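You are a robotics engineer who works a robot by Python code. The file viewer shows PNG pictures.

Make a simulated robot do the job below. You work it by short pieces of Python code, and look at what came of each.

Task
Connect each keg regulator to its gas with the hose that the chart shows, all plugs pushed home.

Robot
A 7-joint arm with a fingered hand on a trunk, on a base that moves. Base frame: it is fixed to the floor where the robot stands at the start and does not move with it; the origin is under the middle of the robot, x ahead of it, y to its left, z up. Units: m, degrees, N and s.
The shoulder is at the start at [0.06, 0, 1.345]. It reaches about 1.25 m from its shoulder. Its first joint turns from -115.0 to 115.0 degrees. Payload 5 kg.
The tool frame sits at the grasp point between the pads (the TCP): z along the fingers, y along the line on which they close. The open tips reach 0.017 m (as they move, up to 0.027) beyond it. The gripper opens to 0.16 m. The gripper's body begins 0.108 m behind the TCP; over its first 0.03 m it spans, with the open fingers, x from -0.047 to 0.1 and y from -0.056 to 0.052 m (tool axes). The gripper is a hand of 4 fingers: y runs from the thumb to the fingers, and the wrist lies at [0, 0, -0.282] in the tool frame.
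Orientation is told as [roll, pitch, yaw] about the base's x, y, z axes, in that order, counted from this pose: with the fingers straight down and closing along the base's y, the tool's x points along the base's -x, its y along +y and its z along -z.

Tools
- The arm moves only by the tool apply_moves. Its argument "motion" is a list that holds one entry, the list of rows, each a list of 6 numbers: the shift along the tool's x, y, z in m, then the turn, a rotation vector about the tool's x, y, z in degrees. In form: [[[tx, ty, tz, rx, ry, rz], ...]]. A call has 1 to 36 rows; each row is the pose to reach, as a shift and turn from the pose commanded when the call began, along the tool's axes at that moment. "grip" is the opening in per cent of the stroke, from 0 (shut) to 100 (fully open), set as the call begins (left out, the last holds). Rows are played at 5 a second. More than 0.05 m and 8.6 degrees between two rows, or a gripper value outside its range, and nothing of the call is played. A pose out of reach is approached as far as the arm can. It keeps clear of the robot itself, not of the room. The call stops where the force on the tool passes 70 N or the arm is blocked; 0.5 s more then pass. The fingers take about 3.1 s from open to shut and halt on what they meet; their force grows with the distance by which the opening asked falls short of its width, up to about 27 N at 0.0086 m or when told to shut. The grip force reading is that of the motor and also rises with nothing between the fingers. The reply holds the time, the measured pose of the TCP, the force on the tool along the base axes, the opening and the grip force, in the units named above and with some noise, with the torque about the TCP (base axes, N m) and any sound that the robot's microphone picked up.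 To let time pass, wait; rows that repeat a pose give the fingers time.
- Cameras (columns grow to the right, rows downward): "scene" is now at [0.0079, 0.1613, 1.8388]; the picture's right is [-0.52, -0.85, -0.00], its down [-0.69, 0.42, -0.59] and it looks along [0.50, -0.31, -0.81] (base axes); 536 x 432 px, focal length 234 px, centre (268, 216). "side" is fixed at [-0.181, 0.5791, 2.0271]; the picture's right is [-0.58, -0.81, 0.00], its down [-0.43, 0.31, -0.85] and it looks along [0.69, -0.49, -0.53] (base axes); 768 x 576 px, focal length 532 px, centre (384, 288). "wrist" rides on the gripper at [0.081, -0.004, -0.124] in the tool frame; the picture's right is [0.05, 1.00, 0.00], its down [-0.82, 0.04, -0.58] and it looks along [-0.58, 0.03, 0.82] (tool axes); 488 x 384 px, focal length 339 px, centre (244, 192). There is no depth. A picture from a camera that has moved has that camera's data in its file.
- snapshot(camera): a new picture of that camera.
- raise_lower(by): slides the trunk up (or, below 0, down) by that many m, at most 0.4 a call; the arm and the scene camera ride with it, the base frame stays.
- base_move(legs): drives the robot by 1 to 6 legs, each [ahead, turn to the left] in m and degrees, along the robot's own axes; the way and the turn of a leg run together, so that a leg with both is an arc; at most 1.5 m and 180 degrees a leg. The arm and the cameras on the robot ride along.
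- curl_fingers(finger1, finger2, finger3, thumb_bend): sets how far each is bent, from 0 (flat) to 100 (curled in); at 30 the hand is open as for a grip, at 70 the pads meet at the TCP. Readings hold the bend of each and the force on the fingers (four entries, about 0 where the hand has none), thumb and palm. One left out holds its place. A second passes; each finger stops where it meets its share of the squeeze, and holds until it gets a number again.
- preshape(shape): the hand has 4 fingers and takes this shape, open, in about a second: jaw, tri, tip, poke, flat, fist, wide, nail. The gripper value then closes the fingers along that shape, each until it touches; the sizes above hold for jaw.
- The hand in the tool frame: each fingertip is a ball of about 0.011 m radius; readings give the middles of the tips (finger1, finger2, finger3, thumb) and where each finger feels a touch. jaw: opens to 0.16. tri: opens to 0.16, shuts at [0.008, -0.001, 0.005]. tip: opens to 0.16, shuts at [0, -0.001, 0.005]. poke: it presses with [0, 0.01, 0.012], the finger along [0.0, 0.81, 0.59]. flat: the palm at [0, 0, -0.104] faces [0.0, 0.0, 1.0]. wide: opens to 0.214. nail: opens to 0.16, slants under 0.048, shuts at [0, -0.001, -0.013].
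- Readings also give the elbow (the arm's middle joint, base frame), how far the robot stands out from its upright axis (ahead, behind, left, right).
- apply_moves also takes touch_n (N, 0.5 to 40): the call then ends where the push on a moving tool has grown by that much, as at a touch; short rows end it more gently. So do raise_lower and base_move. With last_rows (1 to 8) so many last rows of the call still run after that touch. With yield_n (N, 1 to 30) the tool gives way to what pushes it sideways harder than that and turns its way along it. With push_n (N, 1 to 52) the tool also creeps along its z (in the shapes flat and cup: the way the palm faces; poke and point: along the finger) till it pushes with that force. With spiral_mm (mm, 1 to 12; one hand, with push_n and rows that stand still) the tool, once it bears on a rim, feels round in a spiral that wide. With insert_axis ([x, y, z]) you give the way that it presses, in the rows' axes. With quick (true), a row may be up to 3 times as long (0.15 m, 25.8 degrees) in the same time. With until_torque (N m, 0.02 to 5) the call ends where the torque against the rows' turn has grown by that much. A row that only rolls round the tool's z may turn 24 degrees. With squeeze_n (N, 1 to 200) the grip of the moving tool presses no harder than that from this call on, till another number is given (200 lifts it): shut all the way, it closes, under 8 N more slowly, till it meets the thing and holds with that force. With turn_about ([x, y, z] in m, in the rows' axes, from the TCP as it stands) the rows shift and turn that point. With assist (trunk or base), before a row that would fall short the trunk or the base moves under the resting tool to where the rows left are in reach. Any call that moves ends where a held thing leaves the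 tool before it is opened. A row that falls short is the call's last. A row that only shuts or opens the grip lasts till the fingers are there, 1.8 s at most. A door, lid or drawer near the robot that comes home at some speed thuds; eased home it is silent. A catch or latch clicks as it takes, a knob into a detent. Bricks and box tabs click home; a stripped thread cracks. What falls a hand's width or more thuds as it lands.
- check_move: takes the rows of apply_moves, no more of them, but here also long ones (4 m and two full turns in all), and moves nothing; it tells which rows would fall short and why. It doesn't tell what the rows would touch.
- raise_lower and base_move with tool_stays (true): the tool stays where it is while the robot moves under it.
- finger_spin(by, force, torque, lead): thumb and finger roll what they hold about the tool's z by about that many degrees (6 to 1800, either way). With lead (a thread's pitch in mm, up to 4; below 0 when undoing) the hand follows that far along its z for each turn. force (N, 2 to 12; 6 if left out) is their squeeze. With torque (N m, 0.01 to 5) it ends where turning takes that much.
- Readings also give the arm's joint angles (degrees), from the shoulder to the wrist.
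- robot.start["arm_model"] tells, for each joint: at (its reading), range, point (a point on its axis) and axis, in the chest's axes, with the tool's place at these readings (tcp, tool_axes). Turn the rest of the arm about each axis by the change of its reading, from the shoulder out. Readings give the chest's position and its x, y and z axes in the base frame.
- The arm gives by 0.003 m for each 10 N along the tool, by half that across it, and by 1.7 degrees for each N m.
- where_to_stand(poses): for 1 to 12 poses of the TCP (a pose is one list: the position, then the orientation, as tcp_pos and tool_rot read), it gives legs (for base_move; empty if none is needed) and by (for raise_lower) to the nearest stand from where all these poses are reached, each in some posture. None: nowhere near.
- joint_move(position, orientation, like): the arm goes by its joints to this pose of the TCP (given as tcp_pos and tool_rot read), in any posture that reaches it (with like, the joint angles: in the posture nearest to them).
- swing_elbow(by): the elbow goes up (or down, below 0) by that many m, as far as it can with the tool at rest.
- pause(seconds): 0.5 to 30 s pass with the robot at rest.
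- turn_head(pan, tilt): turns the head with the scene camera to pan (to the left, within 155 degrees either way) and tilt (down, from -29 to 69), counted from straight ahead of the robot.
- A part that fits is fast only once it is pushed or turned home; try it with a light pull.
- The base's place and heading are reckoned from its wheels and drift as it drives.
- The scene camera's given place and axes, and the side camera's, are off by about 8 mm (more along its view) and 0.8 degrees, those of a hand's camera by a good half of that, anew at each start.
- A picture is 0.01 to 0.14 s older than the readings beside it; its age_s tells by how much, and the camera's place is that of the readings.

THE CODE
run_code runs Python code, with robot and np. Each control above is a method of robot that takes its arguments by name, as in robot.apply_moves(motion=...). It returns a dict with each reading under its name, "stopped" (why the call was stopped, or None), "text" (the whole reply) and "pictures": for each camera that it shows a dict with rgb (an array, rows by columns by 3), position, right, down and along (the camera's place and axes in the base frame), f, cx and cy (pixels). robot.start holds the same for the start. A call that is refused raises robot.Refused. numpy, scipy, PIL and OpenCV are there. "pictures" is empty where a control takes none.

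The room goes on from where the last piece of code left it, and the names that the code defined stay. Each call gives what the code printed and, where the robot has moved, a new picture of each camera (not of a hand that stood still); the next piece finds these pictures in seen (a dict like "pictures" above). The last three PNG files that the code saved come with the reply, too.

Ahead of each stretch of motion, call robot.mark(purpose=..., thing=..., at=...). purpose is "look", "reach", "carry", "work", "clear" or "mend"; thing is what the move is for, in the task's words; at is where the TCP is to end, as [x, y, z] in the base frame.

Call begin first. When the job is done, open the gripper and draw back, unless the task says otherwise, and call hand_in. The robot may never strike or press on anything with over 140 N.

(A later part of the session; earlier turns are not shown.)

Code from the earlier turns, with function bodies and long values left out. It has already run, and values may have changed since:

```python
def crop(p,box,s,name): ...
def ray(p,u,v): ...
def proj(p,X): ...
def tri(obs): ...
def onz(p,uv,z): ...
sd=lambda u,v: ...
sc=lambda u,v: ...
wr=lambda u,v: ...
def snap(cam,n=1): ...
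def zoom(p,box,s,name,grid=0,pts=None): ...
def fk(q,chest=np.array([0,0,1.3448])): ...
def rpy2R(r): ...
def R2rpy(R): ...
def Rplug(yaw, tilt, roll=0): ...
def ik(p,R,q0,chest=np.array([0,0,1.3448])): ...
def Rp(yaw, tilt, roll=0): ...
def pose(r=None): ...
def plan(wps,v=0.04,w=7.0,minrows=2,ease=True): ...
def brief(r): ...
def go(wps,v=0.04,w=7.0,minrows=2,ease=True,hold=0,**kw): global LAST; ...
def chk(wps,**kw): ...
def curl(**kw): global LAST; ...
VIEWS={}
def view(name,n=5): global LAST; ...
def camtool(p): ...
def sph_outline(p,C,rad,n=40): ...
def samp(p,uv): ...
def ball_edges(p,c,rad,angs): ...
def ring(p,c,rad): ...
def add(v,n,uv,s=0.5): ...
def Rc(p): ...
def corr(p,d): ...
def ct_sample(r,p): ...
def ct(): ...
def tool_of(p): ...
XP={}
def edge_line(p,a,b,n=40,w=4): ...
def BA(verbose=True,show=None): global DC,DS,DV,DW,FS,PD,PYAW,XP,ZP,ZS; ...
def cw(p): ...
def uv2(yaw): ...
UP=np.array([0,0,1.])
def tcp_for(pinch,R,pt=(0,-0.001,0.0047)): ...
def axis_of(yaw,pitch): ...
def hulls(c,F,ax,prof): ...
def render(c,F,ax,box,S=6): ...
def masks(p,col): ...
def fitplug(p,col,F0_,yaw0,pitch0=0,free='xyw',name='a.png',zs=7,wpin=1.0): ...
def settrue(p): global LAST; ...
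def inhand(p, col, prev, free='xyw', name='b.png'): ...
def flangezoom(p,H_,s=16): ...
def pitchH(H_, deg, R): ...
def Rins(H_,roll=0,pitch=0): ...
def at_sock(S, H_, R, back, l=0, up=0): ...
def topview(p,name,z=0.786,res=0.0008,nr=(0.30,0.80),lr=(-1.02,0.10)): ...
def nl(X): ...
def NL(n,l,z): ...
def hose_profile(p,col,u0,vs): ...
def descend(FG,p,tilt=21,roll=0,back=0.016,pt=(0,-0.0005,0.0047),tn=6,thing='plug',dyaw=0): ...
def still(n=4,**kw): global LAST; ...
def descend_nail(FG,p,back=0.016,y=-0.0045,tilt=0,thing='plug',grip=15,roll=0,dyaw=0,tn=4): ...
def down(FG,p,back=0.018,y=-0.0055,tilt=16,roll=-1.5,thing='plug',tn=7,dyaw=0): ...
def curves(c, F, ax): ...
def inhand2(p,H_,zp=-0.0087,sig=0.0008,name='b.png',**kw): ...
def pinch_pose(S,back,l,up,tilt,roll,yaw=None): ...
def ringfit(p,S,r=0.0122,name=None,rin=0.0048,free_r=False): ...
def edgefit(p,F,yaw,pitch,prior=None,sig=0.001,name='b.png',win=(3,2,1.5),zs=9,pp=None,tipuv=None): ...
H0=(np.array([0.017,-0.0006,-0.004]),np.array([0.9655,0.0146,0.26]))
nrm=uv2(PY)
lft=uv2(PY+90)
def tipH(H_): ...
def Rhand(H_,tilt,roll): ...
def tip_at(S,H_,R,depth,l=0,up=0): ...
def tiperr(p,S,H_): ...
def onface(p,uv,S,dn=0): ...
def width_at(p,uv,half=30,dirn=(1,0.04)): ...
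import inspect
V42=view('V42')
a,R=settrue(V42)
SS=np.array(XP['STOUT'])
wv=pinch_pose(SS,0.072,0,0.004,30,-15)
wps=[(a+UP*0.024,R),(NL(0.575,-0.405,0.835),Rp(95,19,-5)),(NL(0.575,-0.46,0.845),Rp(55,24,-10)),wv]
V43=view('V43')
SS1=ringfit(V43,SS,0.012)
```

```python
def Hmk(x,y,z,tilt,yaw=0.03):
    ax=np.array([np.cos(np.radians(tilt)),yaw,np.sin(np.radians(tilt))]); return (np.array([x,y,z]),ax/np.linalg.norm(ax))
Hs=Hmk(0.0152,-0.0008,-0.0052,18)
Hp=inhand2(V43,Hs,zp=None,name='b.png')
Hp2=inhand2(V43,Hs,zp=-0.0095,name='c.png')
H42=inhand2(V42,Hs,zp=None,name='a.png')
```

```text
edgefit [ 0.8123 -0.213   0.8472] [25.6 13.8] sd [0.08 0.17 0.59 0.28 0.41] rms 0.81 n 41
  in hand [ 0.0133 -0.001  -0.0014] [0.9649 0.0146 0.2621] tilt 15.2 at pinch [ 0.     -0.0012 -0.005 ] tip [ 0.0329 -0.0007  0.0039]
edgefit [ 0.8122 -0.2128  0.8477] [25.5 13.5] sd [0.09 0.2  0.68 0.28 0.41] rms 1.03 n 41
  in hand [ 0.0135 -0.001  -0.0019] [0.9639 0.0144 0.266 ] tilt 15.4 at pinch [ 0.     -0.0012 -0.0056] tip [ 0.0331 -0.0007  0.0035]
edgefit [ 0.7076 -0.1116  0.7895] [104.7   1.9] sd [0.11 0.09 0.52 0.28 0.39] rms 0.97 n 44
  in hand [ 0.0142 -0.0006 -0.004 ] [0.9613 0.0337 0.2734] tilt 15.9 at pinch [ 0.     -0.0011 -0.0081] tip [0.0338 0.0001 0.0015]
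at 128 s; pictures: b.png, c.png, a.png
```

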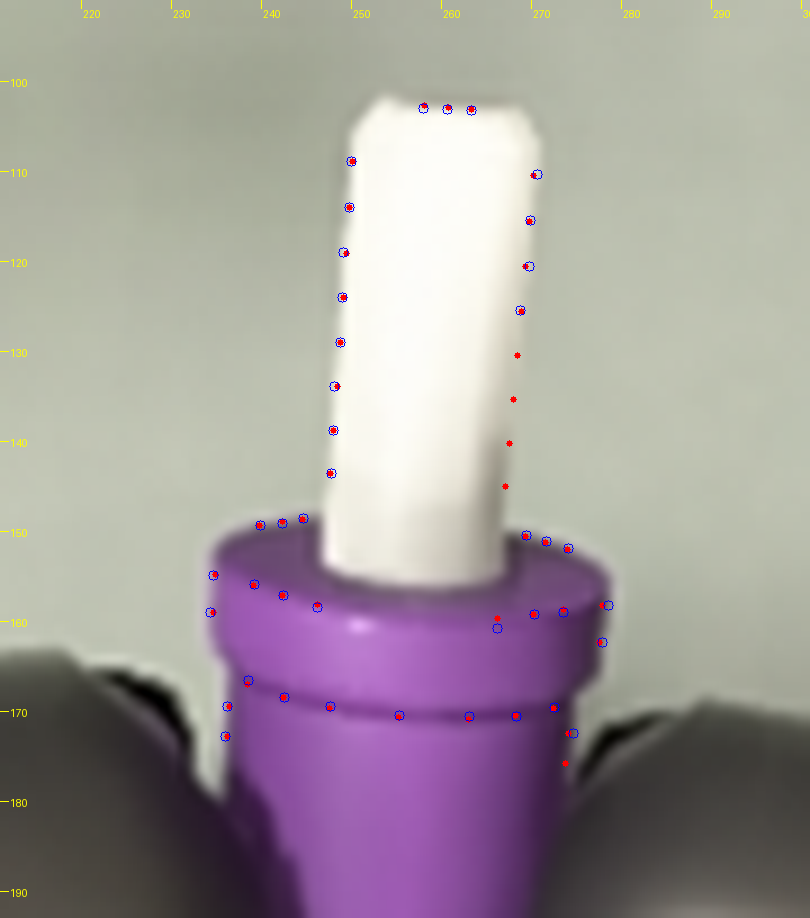

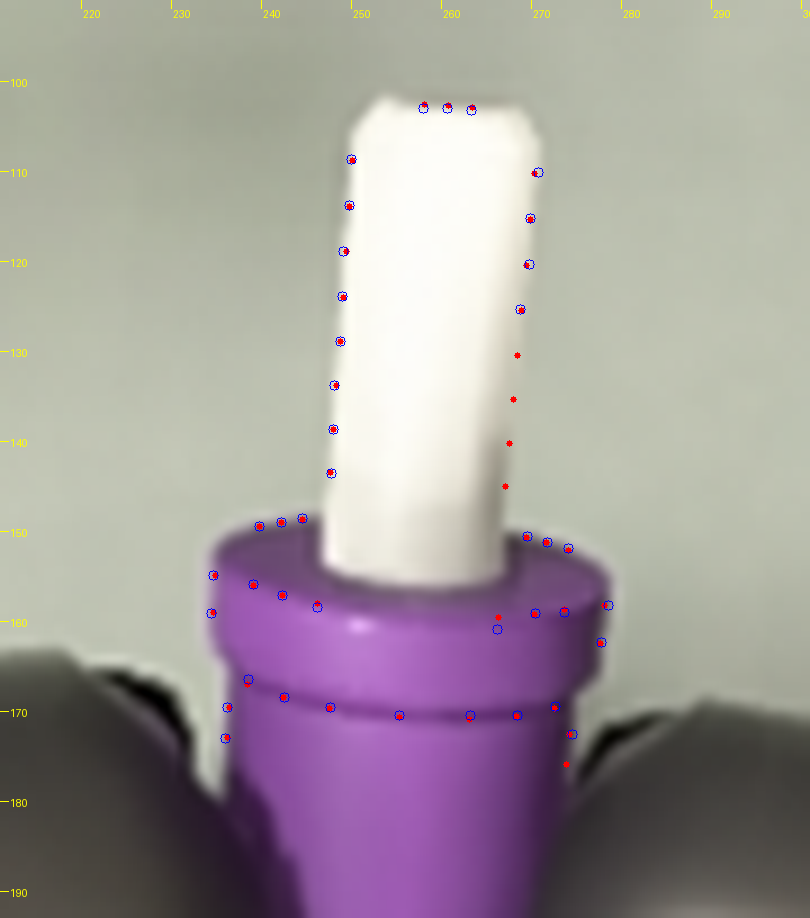

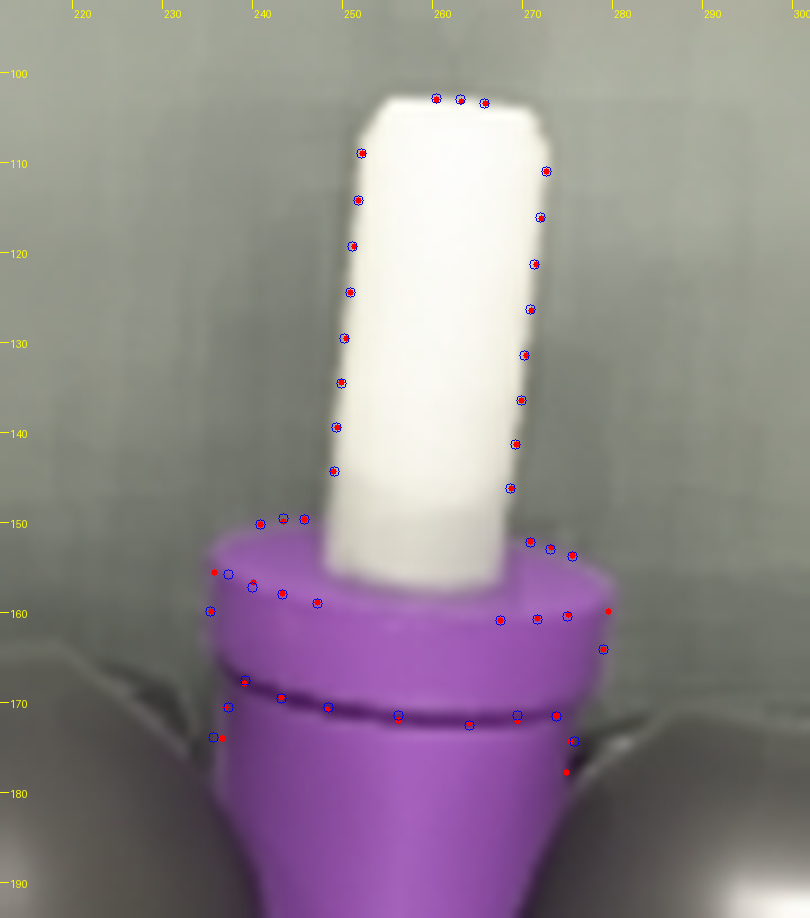

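```python
def onray_z(p,X,z):
    c=cw(p)['position']; return c+(X-c)*(z-c[2])/(X[2]-c[2])
SS2=onray_z(V43,SS1,0.8457); print(nl(SS2))
Hp3=(Hp2[0]+np.array([0.0002,0,-0.0004]),Hp2[1])
a,R=settrue(V43)
Ri=Rhand(Hp3,16.5,-15)
w1=tip_at(SS2,Hp3,Ri,-0.005)
robot.mark(purpose='carry',thing='purple hose plug',at=[float(x) for x in w1[0]])
go([w1],v=0.008,w=3)
V44=view('V44')
Hq=inhand2(V44,Hp3,zp=None,name='b.png')
tiperr(V44,SS2,Hp3); tiperr(V44,SS2,Hq)
zoom(V44,(120,0,400,280),4,'a.png',20)
```

```text
[ 0.7244 -0.5093  0.8457]
stopped None | time 129.6 | tcp_pos [0.831, -0.2083, 0.8396] | tool_rot [15.5, 15.7, -152.0] | wrist_force [-0.6, -0.6, -0.4] | wrist_torque [-0.02, 0.01, -0.04] | gripper_width 0.0093 | finger_force 12.4 | bend [27.0, 73.0, 28.0, 57.0] | finger forces [0.0, 11.5, 0.1, 0.0, 10.4, 0.0] | fingertips [[0.0295, 0.0937, 0.0048], [-0.0003, 0.0149, -0.0108], [-0.0305, 0.0933, 0.0047], [-0.0003, -0.0196, -0.0136]] | joint angles [2.3, 48.3, -17.2, 98.2, 40.4, 16.2, 15.6] | 
  >> touch: [-, [0.0003, 0.0075, -0.0099], -, [-0.0007, -0.01, -0.0101]]
edgefit [ 0.8422 -0.2025  0.8427] [24.2  2.9] sd [0.08 0.23 0.63 0.31 0.43] rms 0.99 n 37
  in hand [ 0.0123 -0.0011  0.0001] [0.9728 0.0044 0.2315] tilt 13.4 at pinch [ 0.     -0.0011 -0.0029] tip [ 0.0321 -0.001   0.0048]
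tip n,l,z mm [-4.8 -2.   0. ] axis yaw,pitch 0.4 1.1
tip n,l,z mm [-5.5 -2.2 -1.9] axis yaw,pitch 1.4 2.9
at 130 s; pictures: scene, wrist, side, b.png, a.png
```

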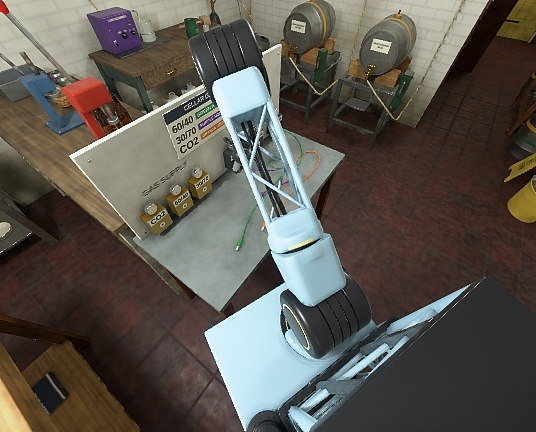

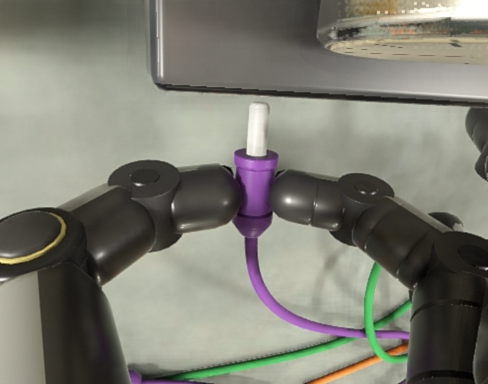

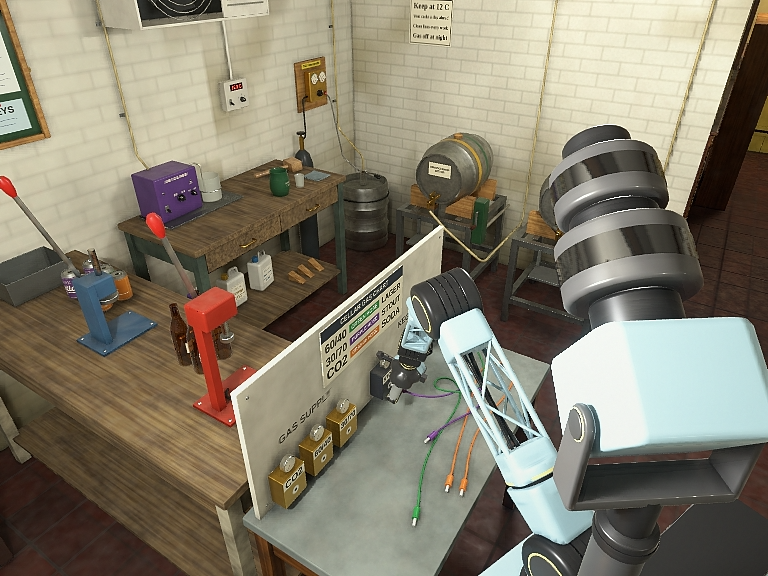

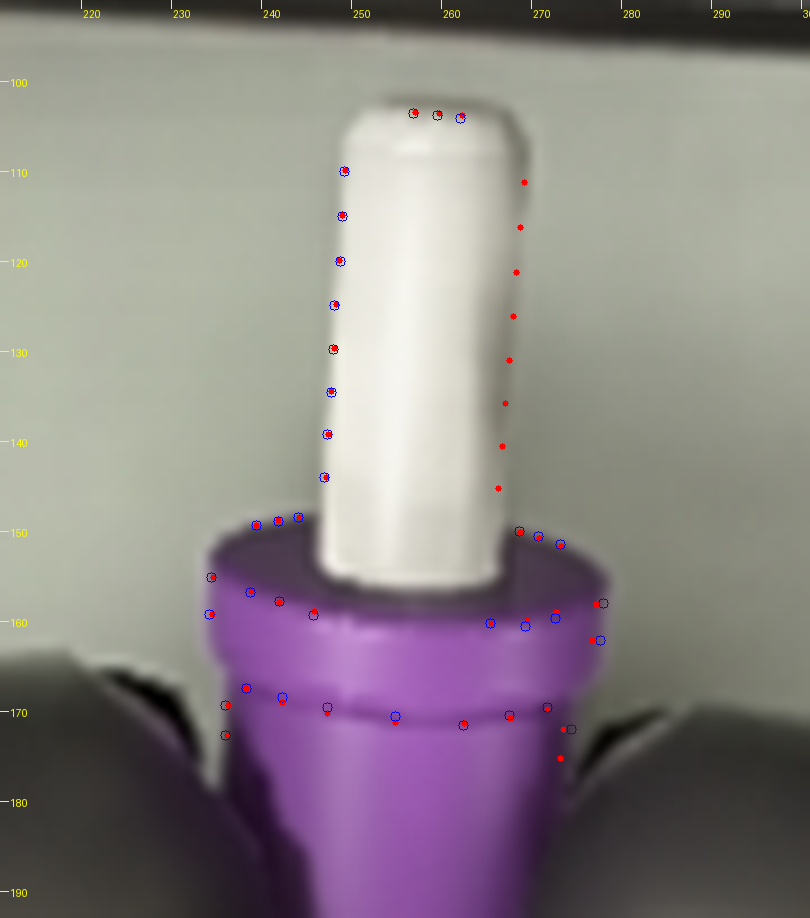

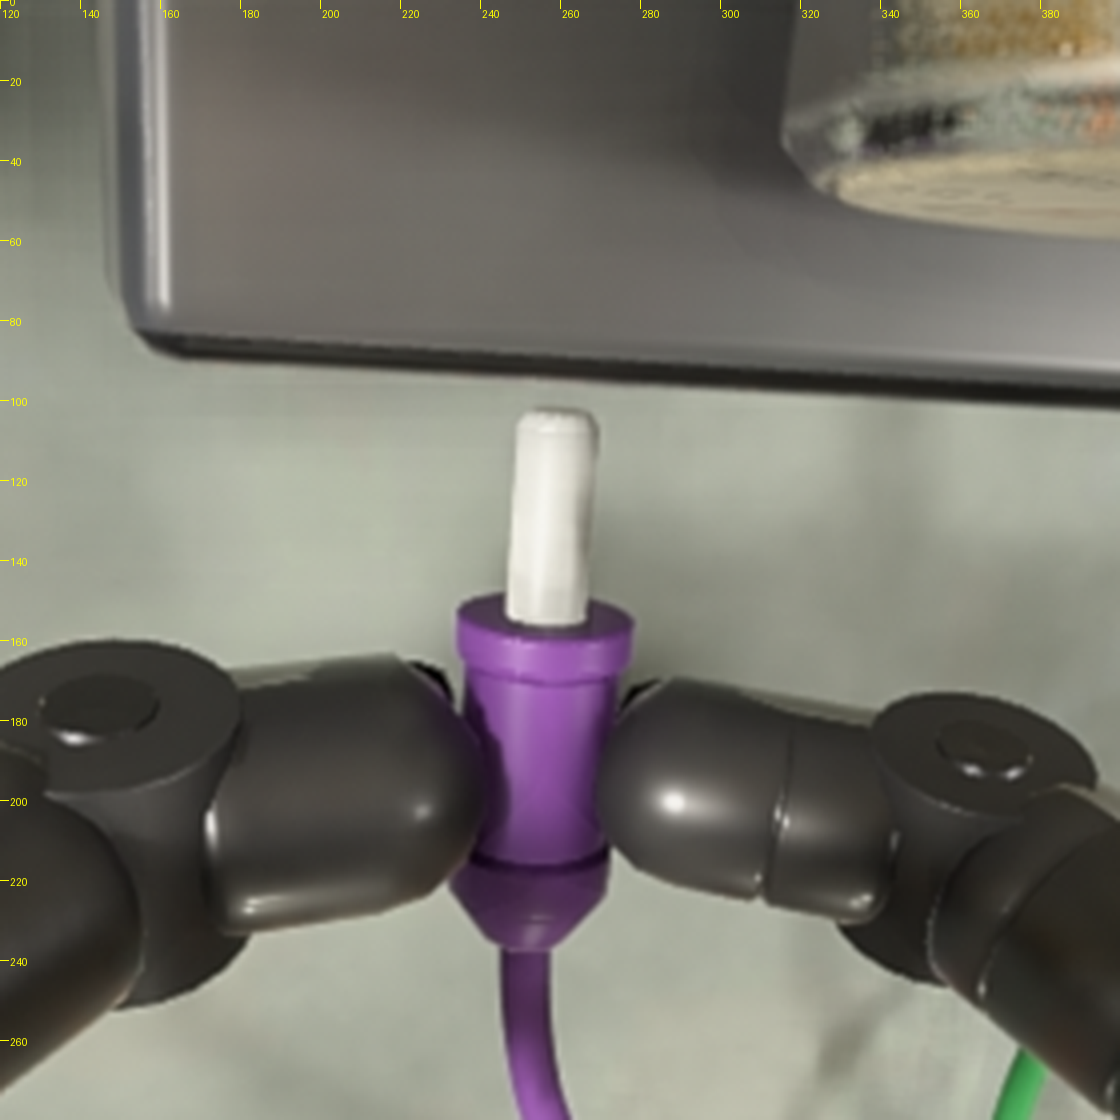

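```python
Hp4=(Hp3[0]+np.array([0.0002,0,-0.0003]),Hp3[1])
a,R=settrue(V44); d=tiperr(V44,SS2,Hp4)
tg=a+nrm*0.0035-lft*d[1]*0.7-UP*d[2]*0.7
robot.mark(purpose='work',thing='purple hose plug into STOUT',at=[float(x) for x in a+nrm*0.025])
go([(tg,R)],v=0.002,touch_n=3,ease=False)
V45=view('V45'); d=tiperr(V45,SS2,Hp4)
```

```text
tip n,l,z mm [-4.7 -1.9  0.3] axis yaw,pitch 0.4 1.1
stopped None | time 130.7 | tcp_pos [0.8341, -0.2068, 0.8394] | tool_rot [15.6, 15.7, -152.0] | wrist_force [-0.5, -0.1, -0.8] | wrist_torque [0.01, 0.01, 0.01] | gripper_width 0.0093 | finger_force 12.8 | bend [27.0, 73.0, 27.0, 57.0] | finger forces [0.0, 11.0, 0.0, 0.0, 10.0, 0.0] | fingertips [[0.0295, 0.0937, 0.0048], [-0.0003, 0.0149, -0.0108], [-0.0301, 0.0935, 0.0044], [-0.0003, -0.0196, -0.0136]] | joint angles [1.8, 48.6, -17.5, 97.8, 40.3, 16.4, 16.1] | 
  >> touch: [-, [0.0002, 0.0064, -0.0103], -, [-0.0008, -0.0098, -0.0098]]
tip n,l,z mm [-1.8  0.7 -0.9] axis yaw,pitch 0.5 1.1
at 131 s; pictures: scene, wrist, side
```

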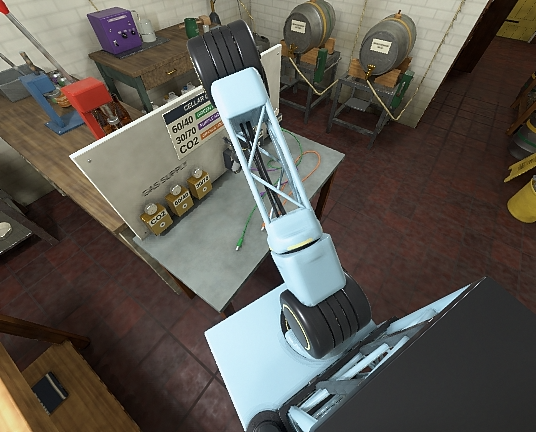

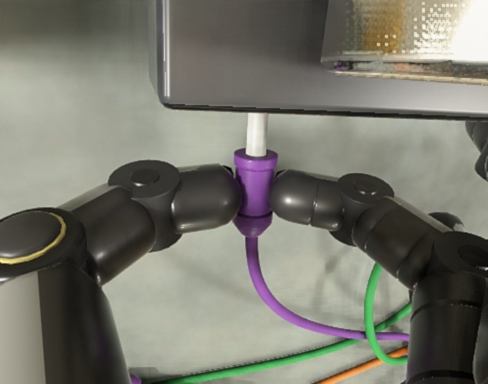

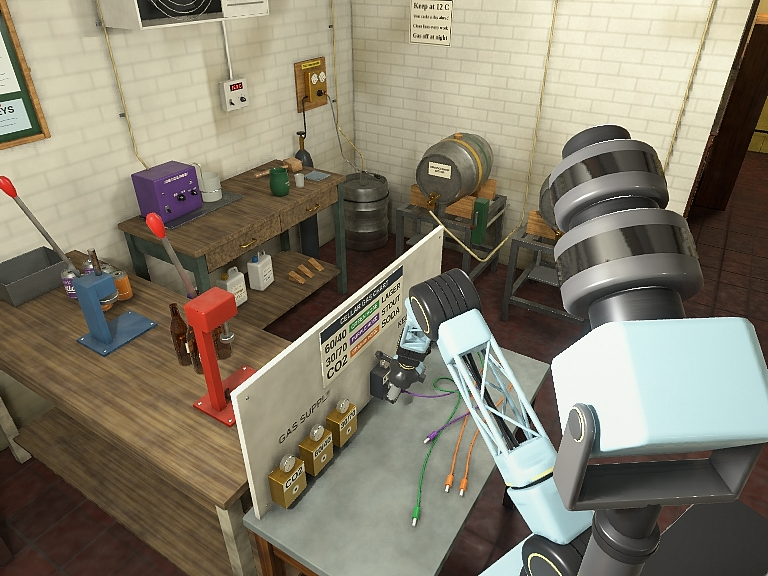

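```python
a,R=settrue(V45)
c=-lft*d[1]*0.5-UP*d[2]*0.6
go([(a+c+nrm*0.002,R),(a+c+nrm*0.012,R)],v=0.002,touch_n=3,ease=False)
V46=view('V46'); d=tiperr(V46,SS2,Hp4)
zoom(V46,(170,100,350,280),5,'a.png',20)
```

```text
stopped stopped in row 4: the force on the tool changed by as much as was asked; the commanded pose now lies on the row's line, as far along as the tool got | time 132.1 | tcp_pos [0.8357, -0.205, 0.8399] | tool_rot [15.6, 15.7, -152.0] | wrist_force [-1.3, -0.4, -0.2] | wrist_torque [0.02, -0.01, 0.02] | gripper_width 0.0093 | finger_force 16.4 | bend [26.0, 73.0, 27.0, 57.0] | finger forces [0.0, 13.1, 0.1, 0.0, 11.9, 0.0] | fingertips [[0.0308, 0.096, 0.0046], [-0.0004, 0.0145, -0.0107], [-0.0301, 0.0935, 0.0044], [-0.0003, -0.0196, -0.0136]] | joint angles [1.6, 48.7, -17.7, 97.5, 40.2, 16.6, 16.3] | 
  >> touch: [-, [0.0003, 0.0067, -0.0092], -, [-0.0008, -0.0107, -0.01]]
  >> stopped in row 4: the force on the tool changed by as much as was asked; the commanded pose now lies on the row's line, as far along as the tool got
tip n,l,z mm [1.5 0.4 0.8] axis yaw,pitch 0.5 1.1
at 132 s; pictures: scene, wrist, side, a.png
```

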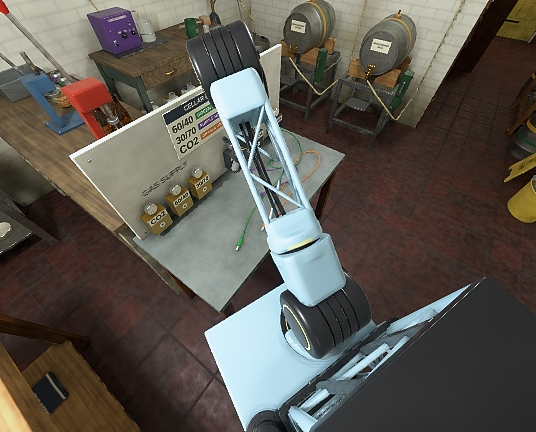

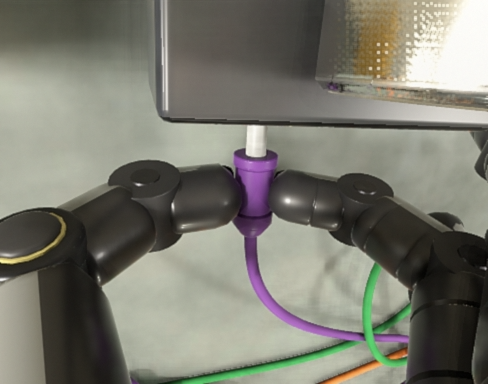

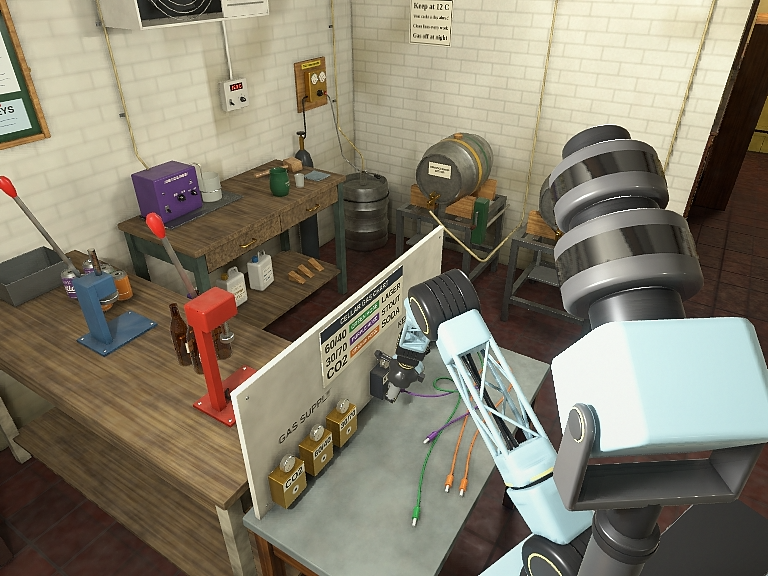

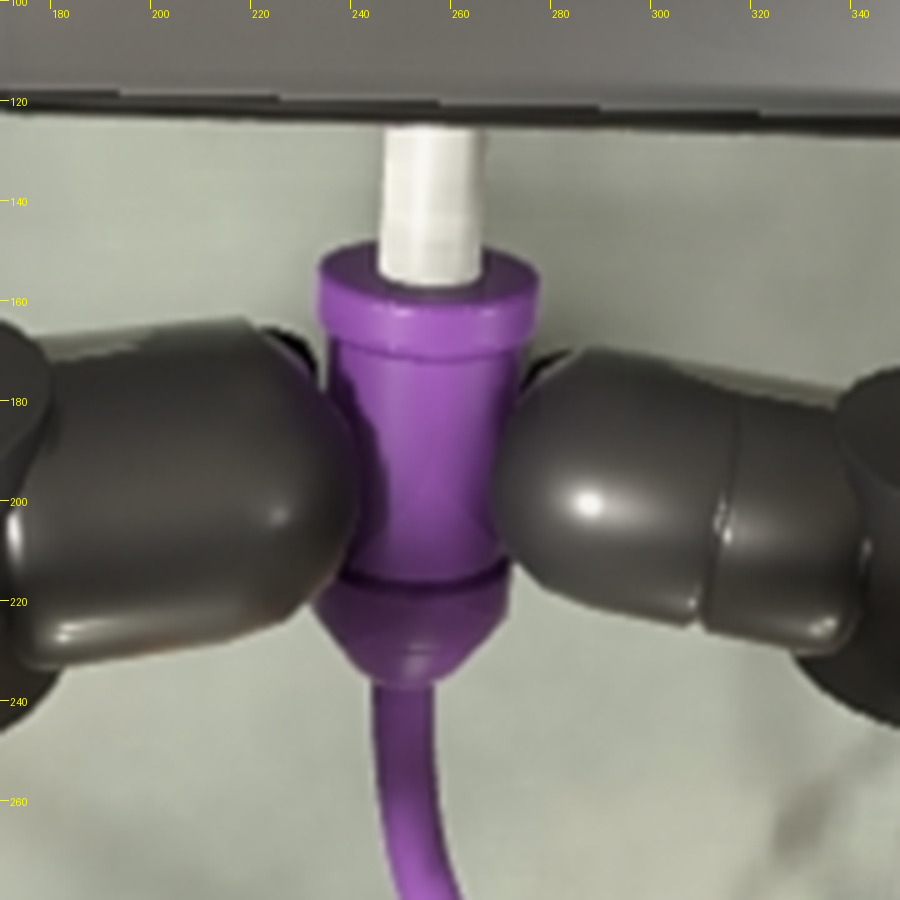

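```python
from PIL import Image
bx=(220,110,295,250)
ims=[zoom(v,bx,6,None,10) for v in (V44,V45,V46)]
W=Image.new('RGB',(sum(i.width for i in ims),ims[0].height)); x=0
for i in ims: W.paste(i,(x,0)); x+=i.width
W.save('a.png')
for v in (V45,V46):
    h=inhand2(v,Hp4,zp=-0.0062,sig=0.0003,name='b.png',tipuv=None); tiperr(v,SS2,h)
```

```text
edgefit [ 0.8442 -0.1978  0.8446] [24.6  2.9] sd [0.06 0.13 0.29 0.3  0.37] rms 0.64 n 32
  in hand [ 0.0141 -0.0013 -0.0029] [ 0.9732 -0.0015  0.2299] tilt 13.3 at pinch [ 0.     -0.0013 -0.0062] tip [ 0.0338 -0.0013  0.0018]
tip n,l,z mm [-1.8  1.6 -0.1] axis yaw,pitch 1.9 2.9
edgefit [ 0.8472 -0.1967  0.8464] [25.   3.4] sd [0.06 0.13 0.3  0.33 0.38] rms 0.88 n 31
  in hand [ 0.014  -0.0014 -0.003 ] [ 0.9754 -0.0054  0.2206] tilt 12.7 at pinch [ 0.     -0.0013 -0.0062] tip [ 0.0338 -0.0015  0.0015]
tip n,l,z mm [1.3 1.6 2. ] axis yaw,pitch 2.3 3.4
at 132 s; pictures: a.png, b.png
```

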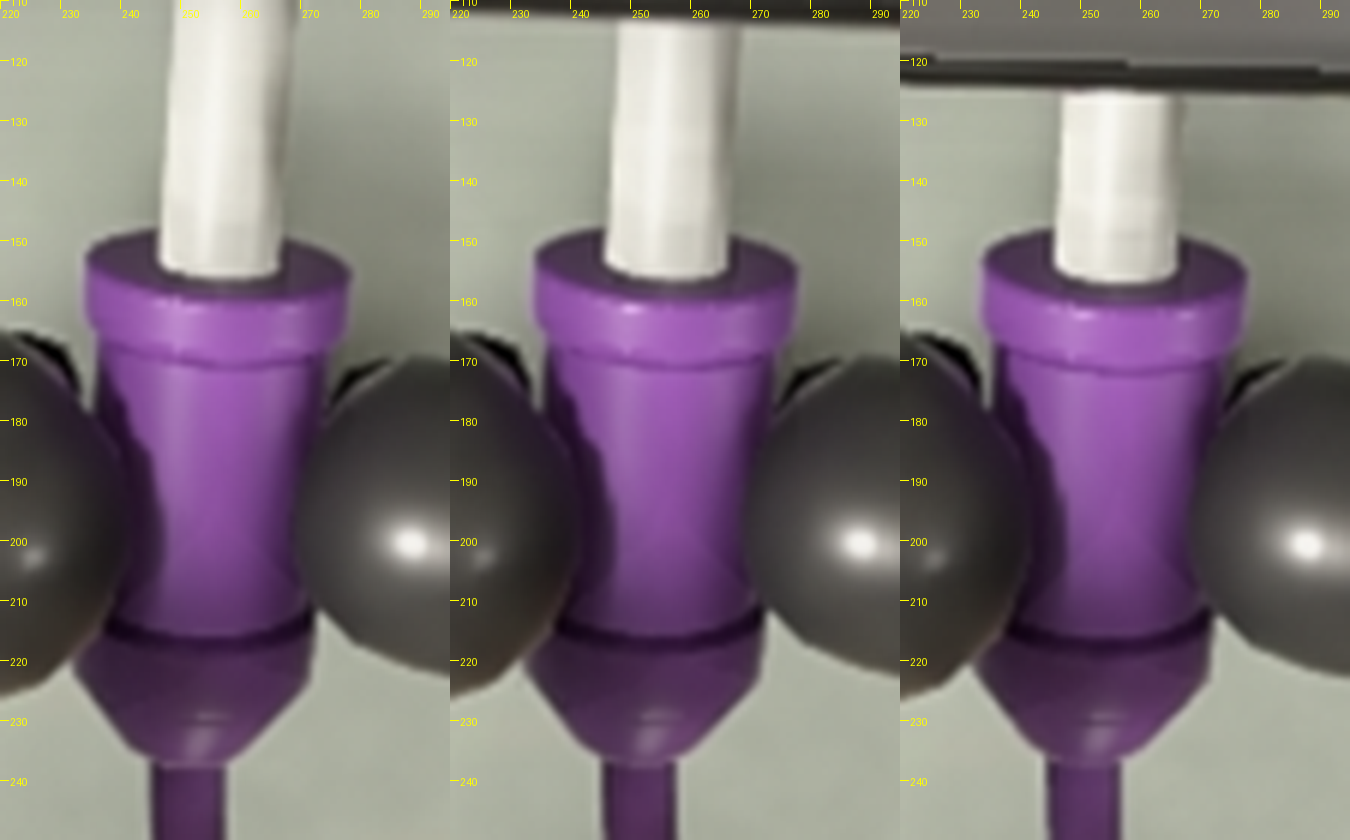

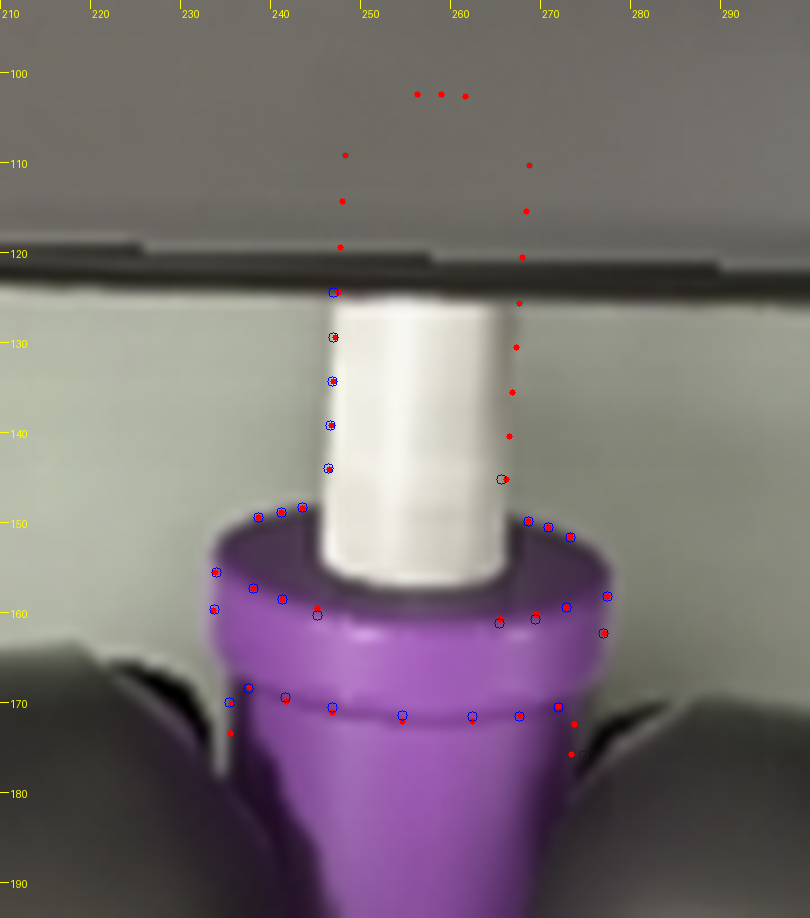

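```python
a,R=settrue(V46); Hp5=h
c=-lft*0.0012-UP*0.0011
go([(a+c*0.7-nrm*0.0012,R),(a+c,R),(a+c+nrm*0.009,R)],v=0.0015,touch_n=4,ease=False)
V47=view('V47'); h=inhand2(V47,Hp5,zp=-0.0062,sig=0.0003,name='b.png'); d=tiperr(V47,SS2,h); tiperr(V47,SS2,Hp5)
zoom(V47,(170,100,350,280),5,'a.png',20)
```

```text
stopped stopped in row 5: the force on the tool changed by as much as was asked; the commanded pose now lies on the row's line, as far along as the tool got | time 133.7 | tcp_pos [0.8362, -0.2058, 0.8398] | tool_rot [15.6, 15.7, -152.0] | wrist_force [-1.2, -0.6, -0.6] | wrist_torque [-0.02, 0.01, 0.03] | gripper_width 0.0094 | finger_force 20.5 | bend [27.0, 73.0, 27.0, 57.0] | finger forces [0.0, 17.1, 0.1, 0.0, 16.4, 0.0] | fingertips [[0.0304, 0.0939, 0.0048], [-0.0004, 0.0145, -0.0107], [-0.0301, 0.0935, 0.0044], [-0.0003, -0.0196, -0.0136]] | joint angles [1.8, 48.8, -17.6, 97.3, 40.2, 16.6, 16.3] | 
  >> touch: [-, [0.0002, 0.0065, -0.0111], -, [0.0008, -0.01, -0.0095]]
  >> stopped in row 5: the force on the tool changed by as much as was asked; the commanded pose now lies on the row's line, as far along as the tool got
edgefit [ 0.8467 -0.1986  0.8463] [24.9  4.4] sd [0.06 0.13 0.31 0.34 0.4 ] rms 0.95 n 31
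  in hand [ 0.0139 -0.0015 -0.0034] [ 0.979  -0.0007  0.2038] tilt 11.8 at pinch [ 0.     -0.0015 -0.0063] tip [ 0.0338 -0.0015  0.0008]
tip n,l,z mm [ 0.1 -0.   2.2] axis yaw,pitch 2.2 4.4
tip n,l,z mm [ 0.3 -0.2  1.5] axis yaw,pitch 2.2 3.4
at 134 s; pictures: scene, wrist, side, b.png, a.png
```

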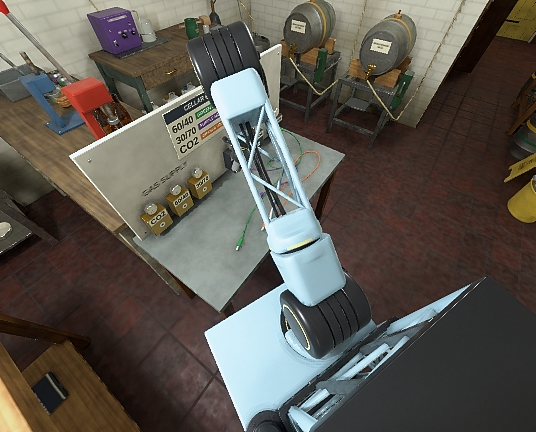

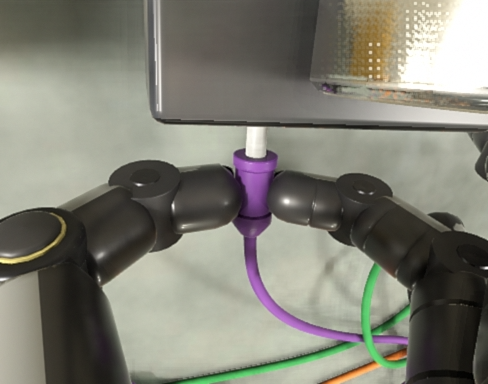

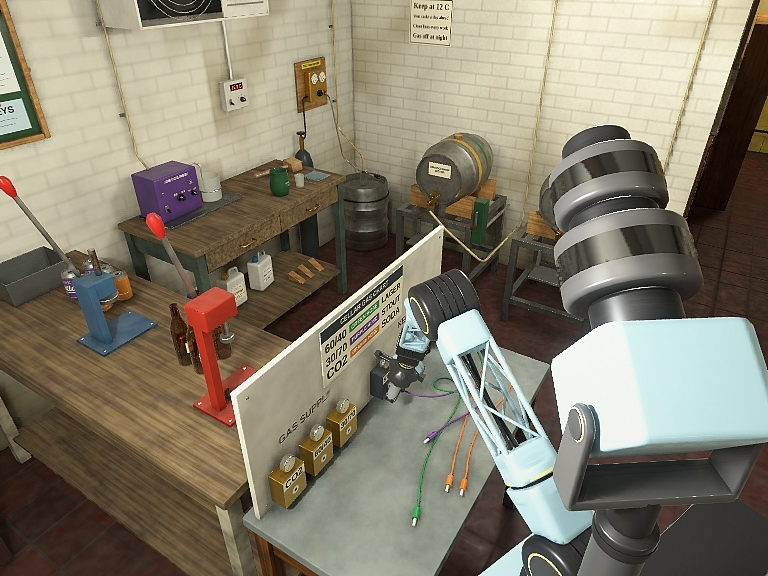

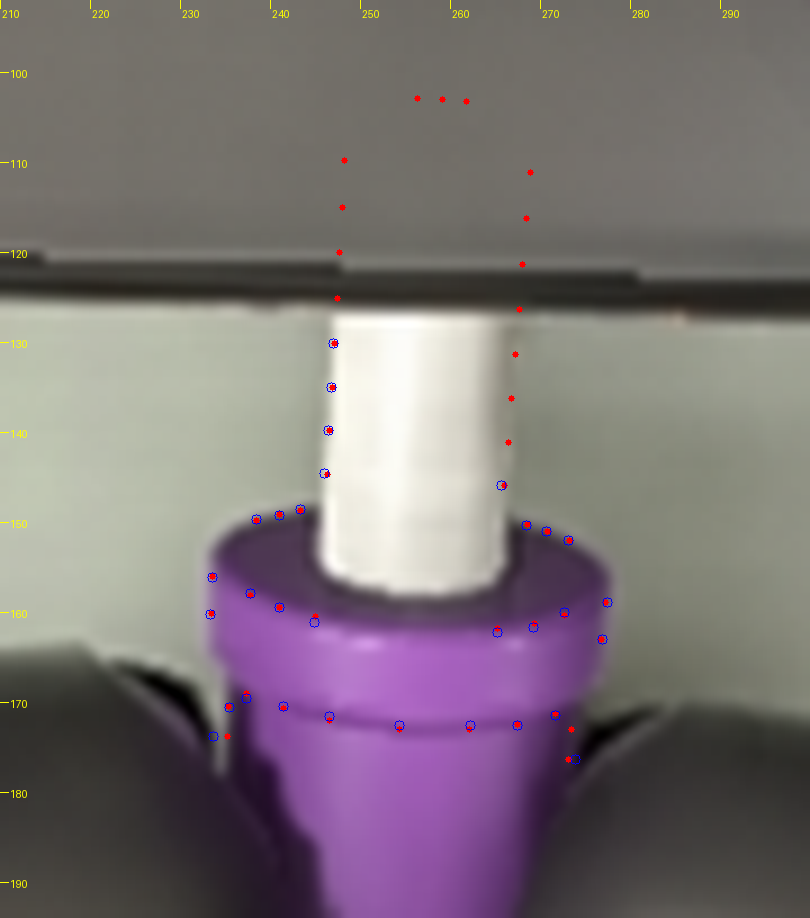

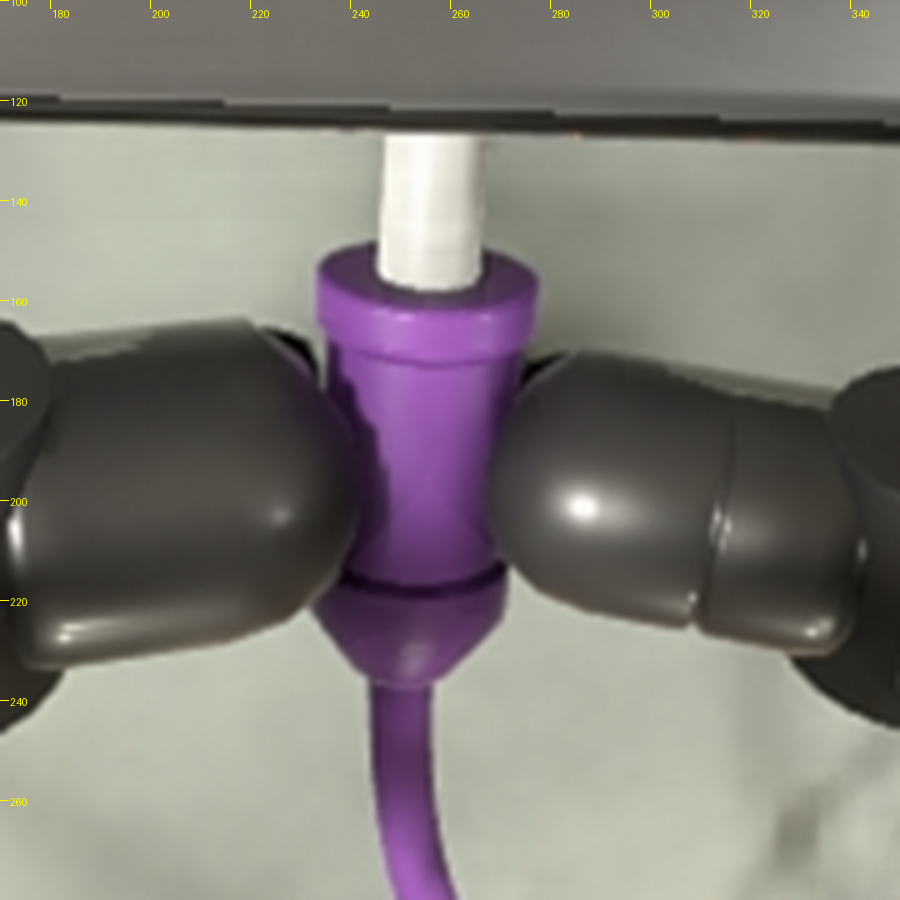

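```python
for i in range(4):
    r=robot.snapshot(camera='wrist'); p=r['pictures']['wrist']; print(p['position'],p['along'],r.get('tcp_pos'),list(r.keys()) if i==0 else '')
for v in (V43,V44,V45,V46,V47): print(nl(tool_of(v)[0]),nl(v['tcp']),nl(v['position']))
```

```text
[ 0.8598 -0.1521  0.9758] [-0.1866 -0.3802 -0.9059] None ['stopped', 'text', 'taken', 'pictures']
[ 0.8598 -0.1521  0.9758] [-0.1866 -0.3802 -0.9059] None 
[ 0.8598 -0.1521  0.9758] [-0.1866 -0.3802 -0.9059] None 
[ 0.8598 -0.1521  0.9758] [-0.1866 -0.3802 -0.9059] None 
[ 0.6562 -0.513   0.8399] [ 0.6539 -0.5131  0.8399] [ 0.6666 -0.4714  0.982 ]
[ 0.6869 -0.5142  0.8397] [ 0.6861 -0.513   0.8396] [ 0.7293 -0.4729  0.9758]
[ 0.6897 -0.5117  0.8385] [ 0.6895 -0.5128  0.8394] [ 0.7322 -0.4703  0.9745]
[ 0.693  -0.5119  0.8402] [ 0.6917 -0.5118  0.8399] [ 0.7353 -0.4703  0.9762]
[ 0.692  -0.5136  0.8398] [ 0.6919 -0.5127  0.8398] [ 0.7344 -0.4723  0.9758]
at 134 s; pictures: none, as the robot has not moved
```

```python
def tp(p):
    # blend of the two pose readings
    a,R=tool_of(p); return 0.3*a+0.7*p['tcp'],R
def tiperr2(p,S,H_):
    a,R=tp(p); d=nl(a+R@tipH(H_)-S); ax=R@H_[1]
    print('tip n,l,z mm',(d*1000).round(1),'axis yaw,pitch',round(np.degrees(np.arctan2(ax@lft,ax@nrm)),1),round(np.degrees(np.arcsin(ax[2])),1)); return d
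Hp6=h; d=tiperr2(V47,SS2,Hp6)
a,R=settrue(V47)
c=-lft*0.0003-UP*0.0024
go([(a-nrm*0.0018,R),(a+c-nrm*0.0015,R),(a+c+nrm*0.003,R),(a+c+nrm*0.008+UP*0.0012,R)],v=0.0018,touch_n=4,ease=False)
V48=view('V48'); h=inhand2(V48,Hp6,zp=-0.0062,sig=0.0003,name='b.png'); d=tiperr2(V48,SS2,h)
zoom(V48,(130,80,350,280),4,'a.png',20)
```

```text
tip n,l,z mm [0.1 0.6 2.2] axis yaw,pitch 2.2 4.4
stopped stopped in row 6: the force on the tool changed by as much as was asked; the commanded pose now lies on the row's line, as far along as the tool got | time 135.3 | tcp_pos [0.8356, -0.2059, 0.8377] | tool_rot [15.6, 15.7, -152.0] | wrist_force [-1.4, -0.4, 0.2] | wrist_torque [0.0, -0.04, 0.01] | gripper_width 0.008 | finger_force 16.6 | bend [28.0, 73.0, 27.0, 58.0] | finger forces [0.1, 14.3, 0.0, 0.0, 13.3, 0.1] | fingertips [[0.0299, 0.0934, 0.0045], [-0.0002, 0.0139, -0.0105], [-0.0301, 0.0935, 0.0044], [-0.0003, -0.0196, -0.0136]] | joint angles [1.9, 49.0, -17.4, 97.3, 40.2, 16.4, 16.2] | 
  >> touch: [-, [0.0006, 0.0069, -0.0102], -, [0.001, -0.01, -0.0088]]
  >> stopped in row 6: the force on the tool changed by as much as was asked; the commanded pose now lies on the row's line, as far along as the tool got
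edgefit [ 0.8474 -0.1987  0.8446] [25.   4.8] sd [0.06 0.14 0.31 0.34 0.37] rms 0.79 n 29
  in hand [ 0.0142 -0.0013 -0.0033] [0.9805 0.0001 0.1965] tilt 11.3 at pinch [ 0.     -0.0013 -0.0061] tip [ 0.0341 -0.0013  0.0007]
tip n,l,z mm [-0.   0.6  0.4] axis yaw,pitch 2.3 4.8
at 135 s; pictures: scene, wrist, side, b.png, a.png
```

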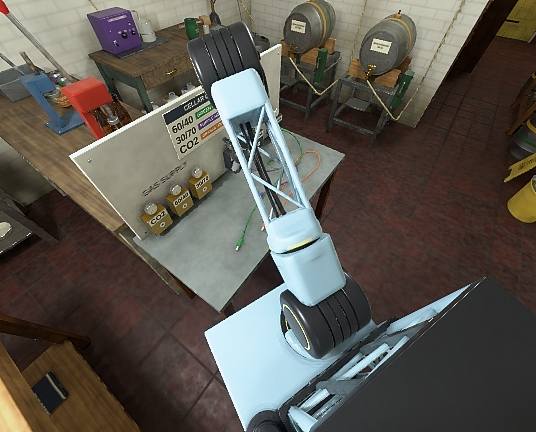

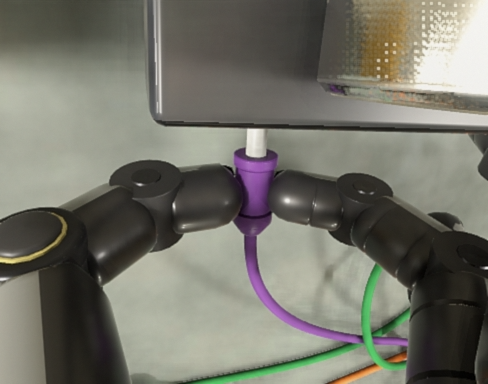

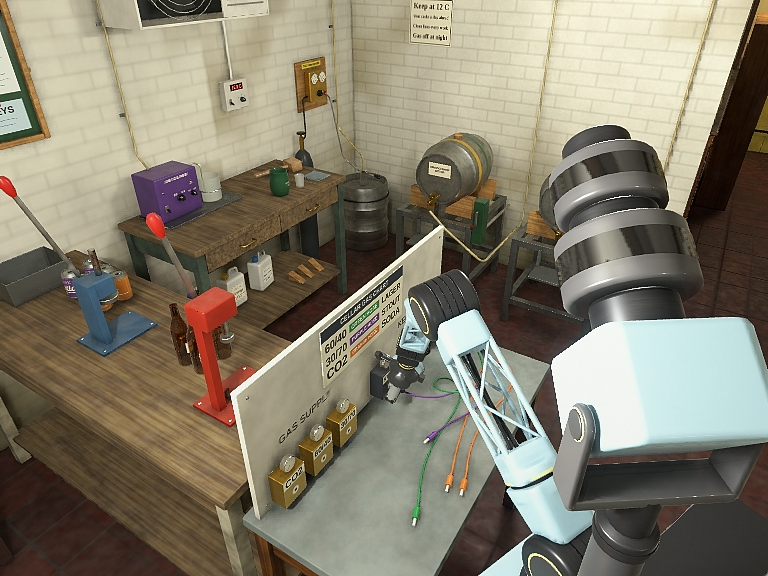

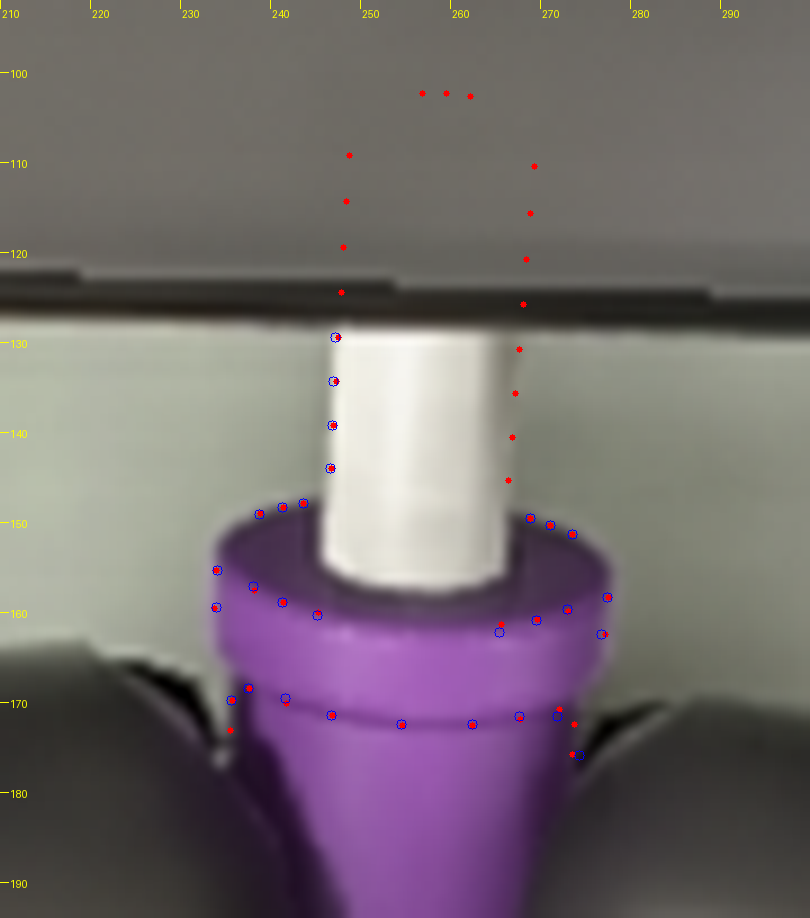

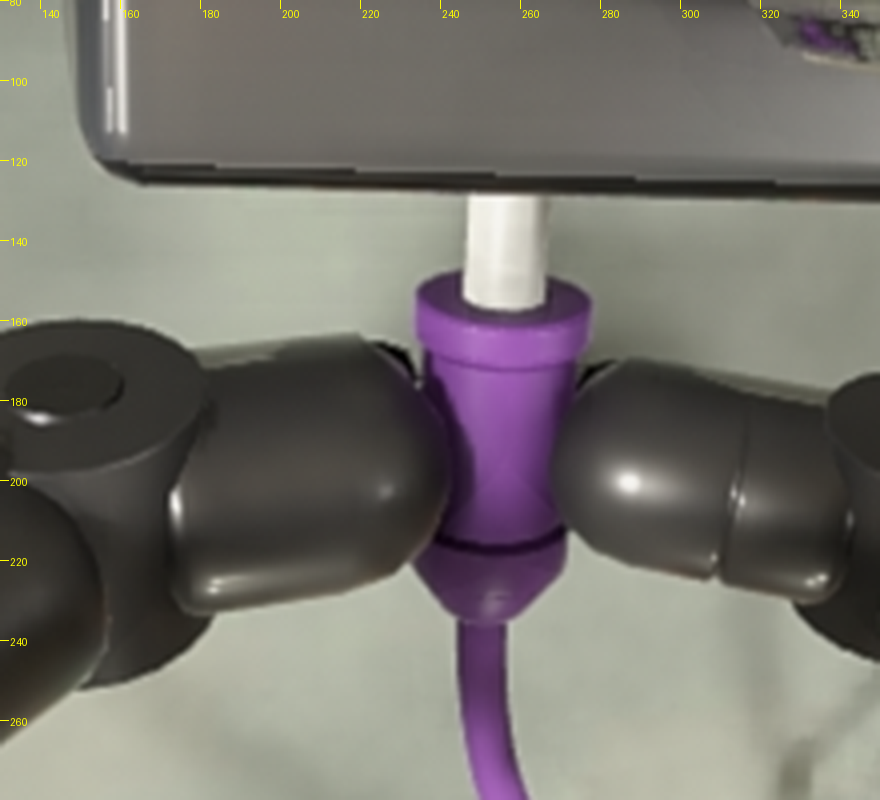

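```python
def lin(p): return (np.clip(p['rgb'],0,255)/255)
def edge_chroma(p,u,n,w=5):
    rr=np.arange(-w,w+.01,0.1); t=np.array([-n[1],n[0]])
    g=np.mean([samp(p,u+rr[:,None]*n+j*t) for j in (-1,0,1)],0)
    return rr,g
import matplotlib; matplotlib.use('Agg'); import matplotlib.pyplot as plt
fig,axs=plt.subplots(2,4,figsize=(18,9))
HH={'V42':H42,'V43':Hp2,'V46':Hp5,'V48':h}
for k,(nm,H_) in enumerate(HH.items()):
    p=VIEWS[nm]; c=cw(p); a,R=tool_of(p); F=a+R@H_[0]; ax=R@H_[1]
    v=c['position']-F; m=np.cross(ax,v); m/=np.linalg.norm(m)
    for j,sg in enumerate((1,-1)):
        X=F-0.0022*ax+sg*0.009*m; u=proj(c,X); n=proj(c,X+sg*m*1e-4)-u; n/=np.linalg.norm(n)
        rr,g=edge_chroma(p,u,n)
        for i,cc in enumerate('rgb'): axs[j,k].plot(rr,g[:,i],cc)
        axs[j,k].set_title(nm+str(u.round(2))); axs[j,k].grid()
plt.tight_layout(); plt.savefig('a.png',dpi=70)
zoom(V43,(140,0,400,60),5,'b.png',20)
zoom(V48,(135,0,400,140),5,'c.png',20)
```

```text
Traceback (most recent call last):
  File "code76", line 6, in <module>
    import matplotlib; matplotlib.use('Agg'); import matplotlib.pyplot as plt
    ^^^^^^^^^^^^^^^^^
ModuleNotFoundError: No module named 'matplotlib'
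at 135 s; pictures: none, as the robot has not moved
```

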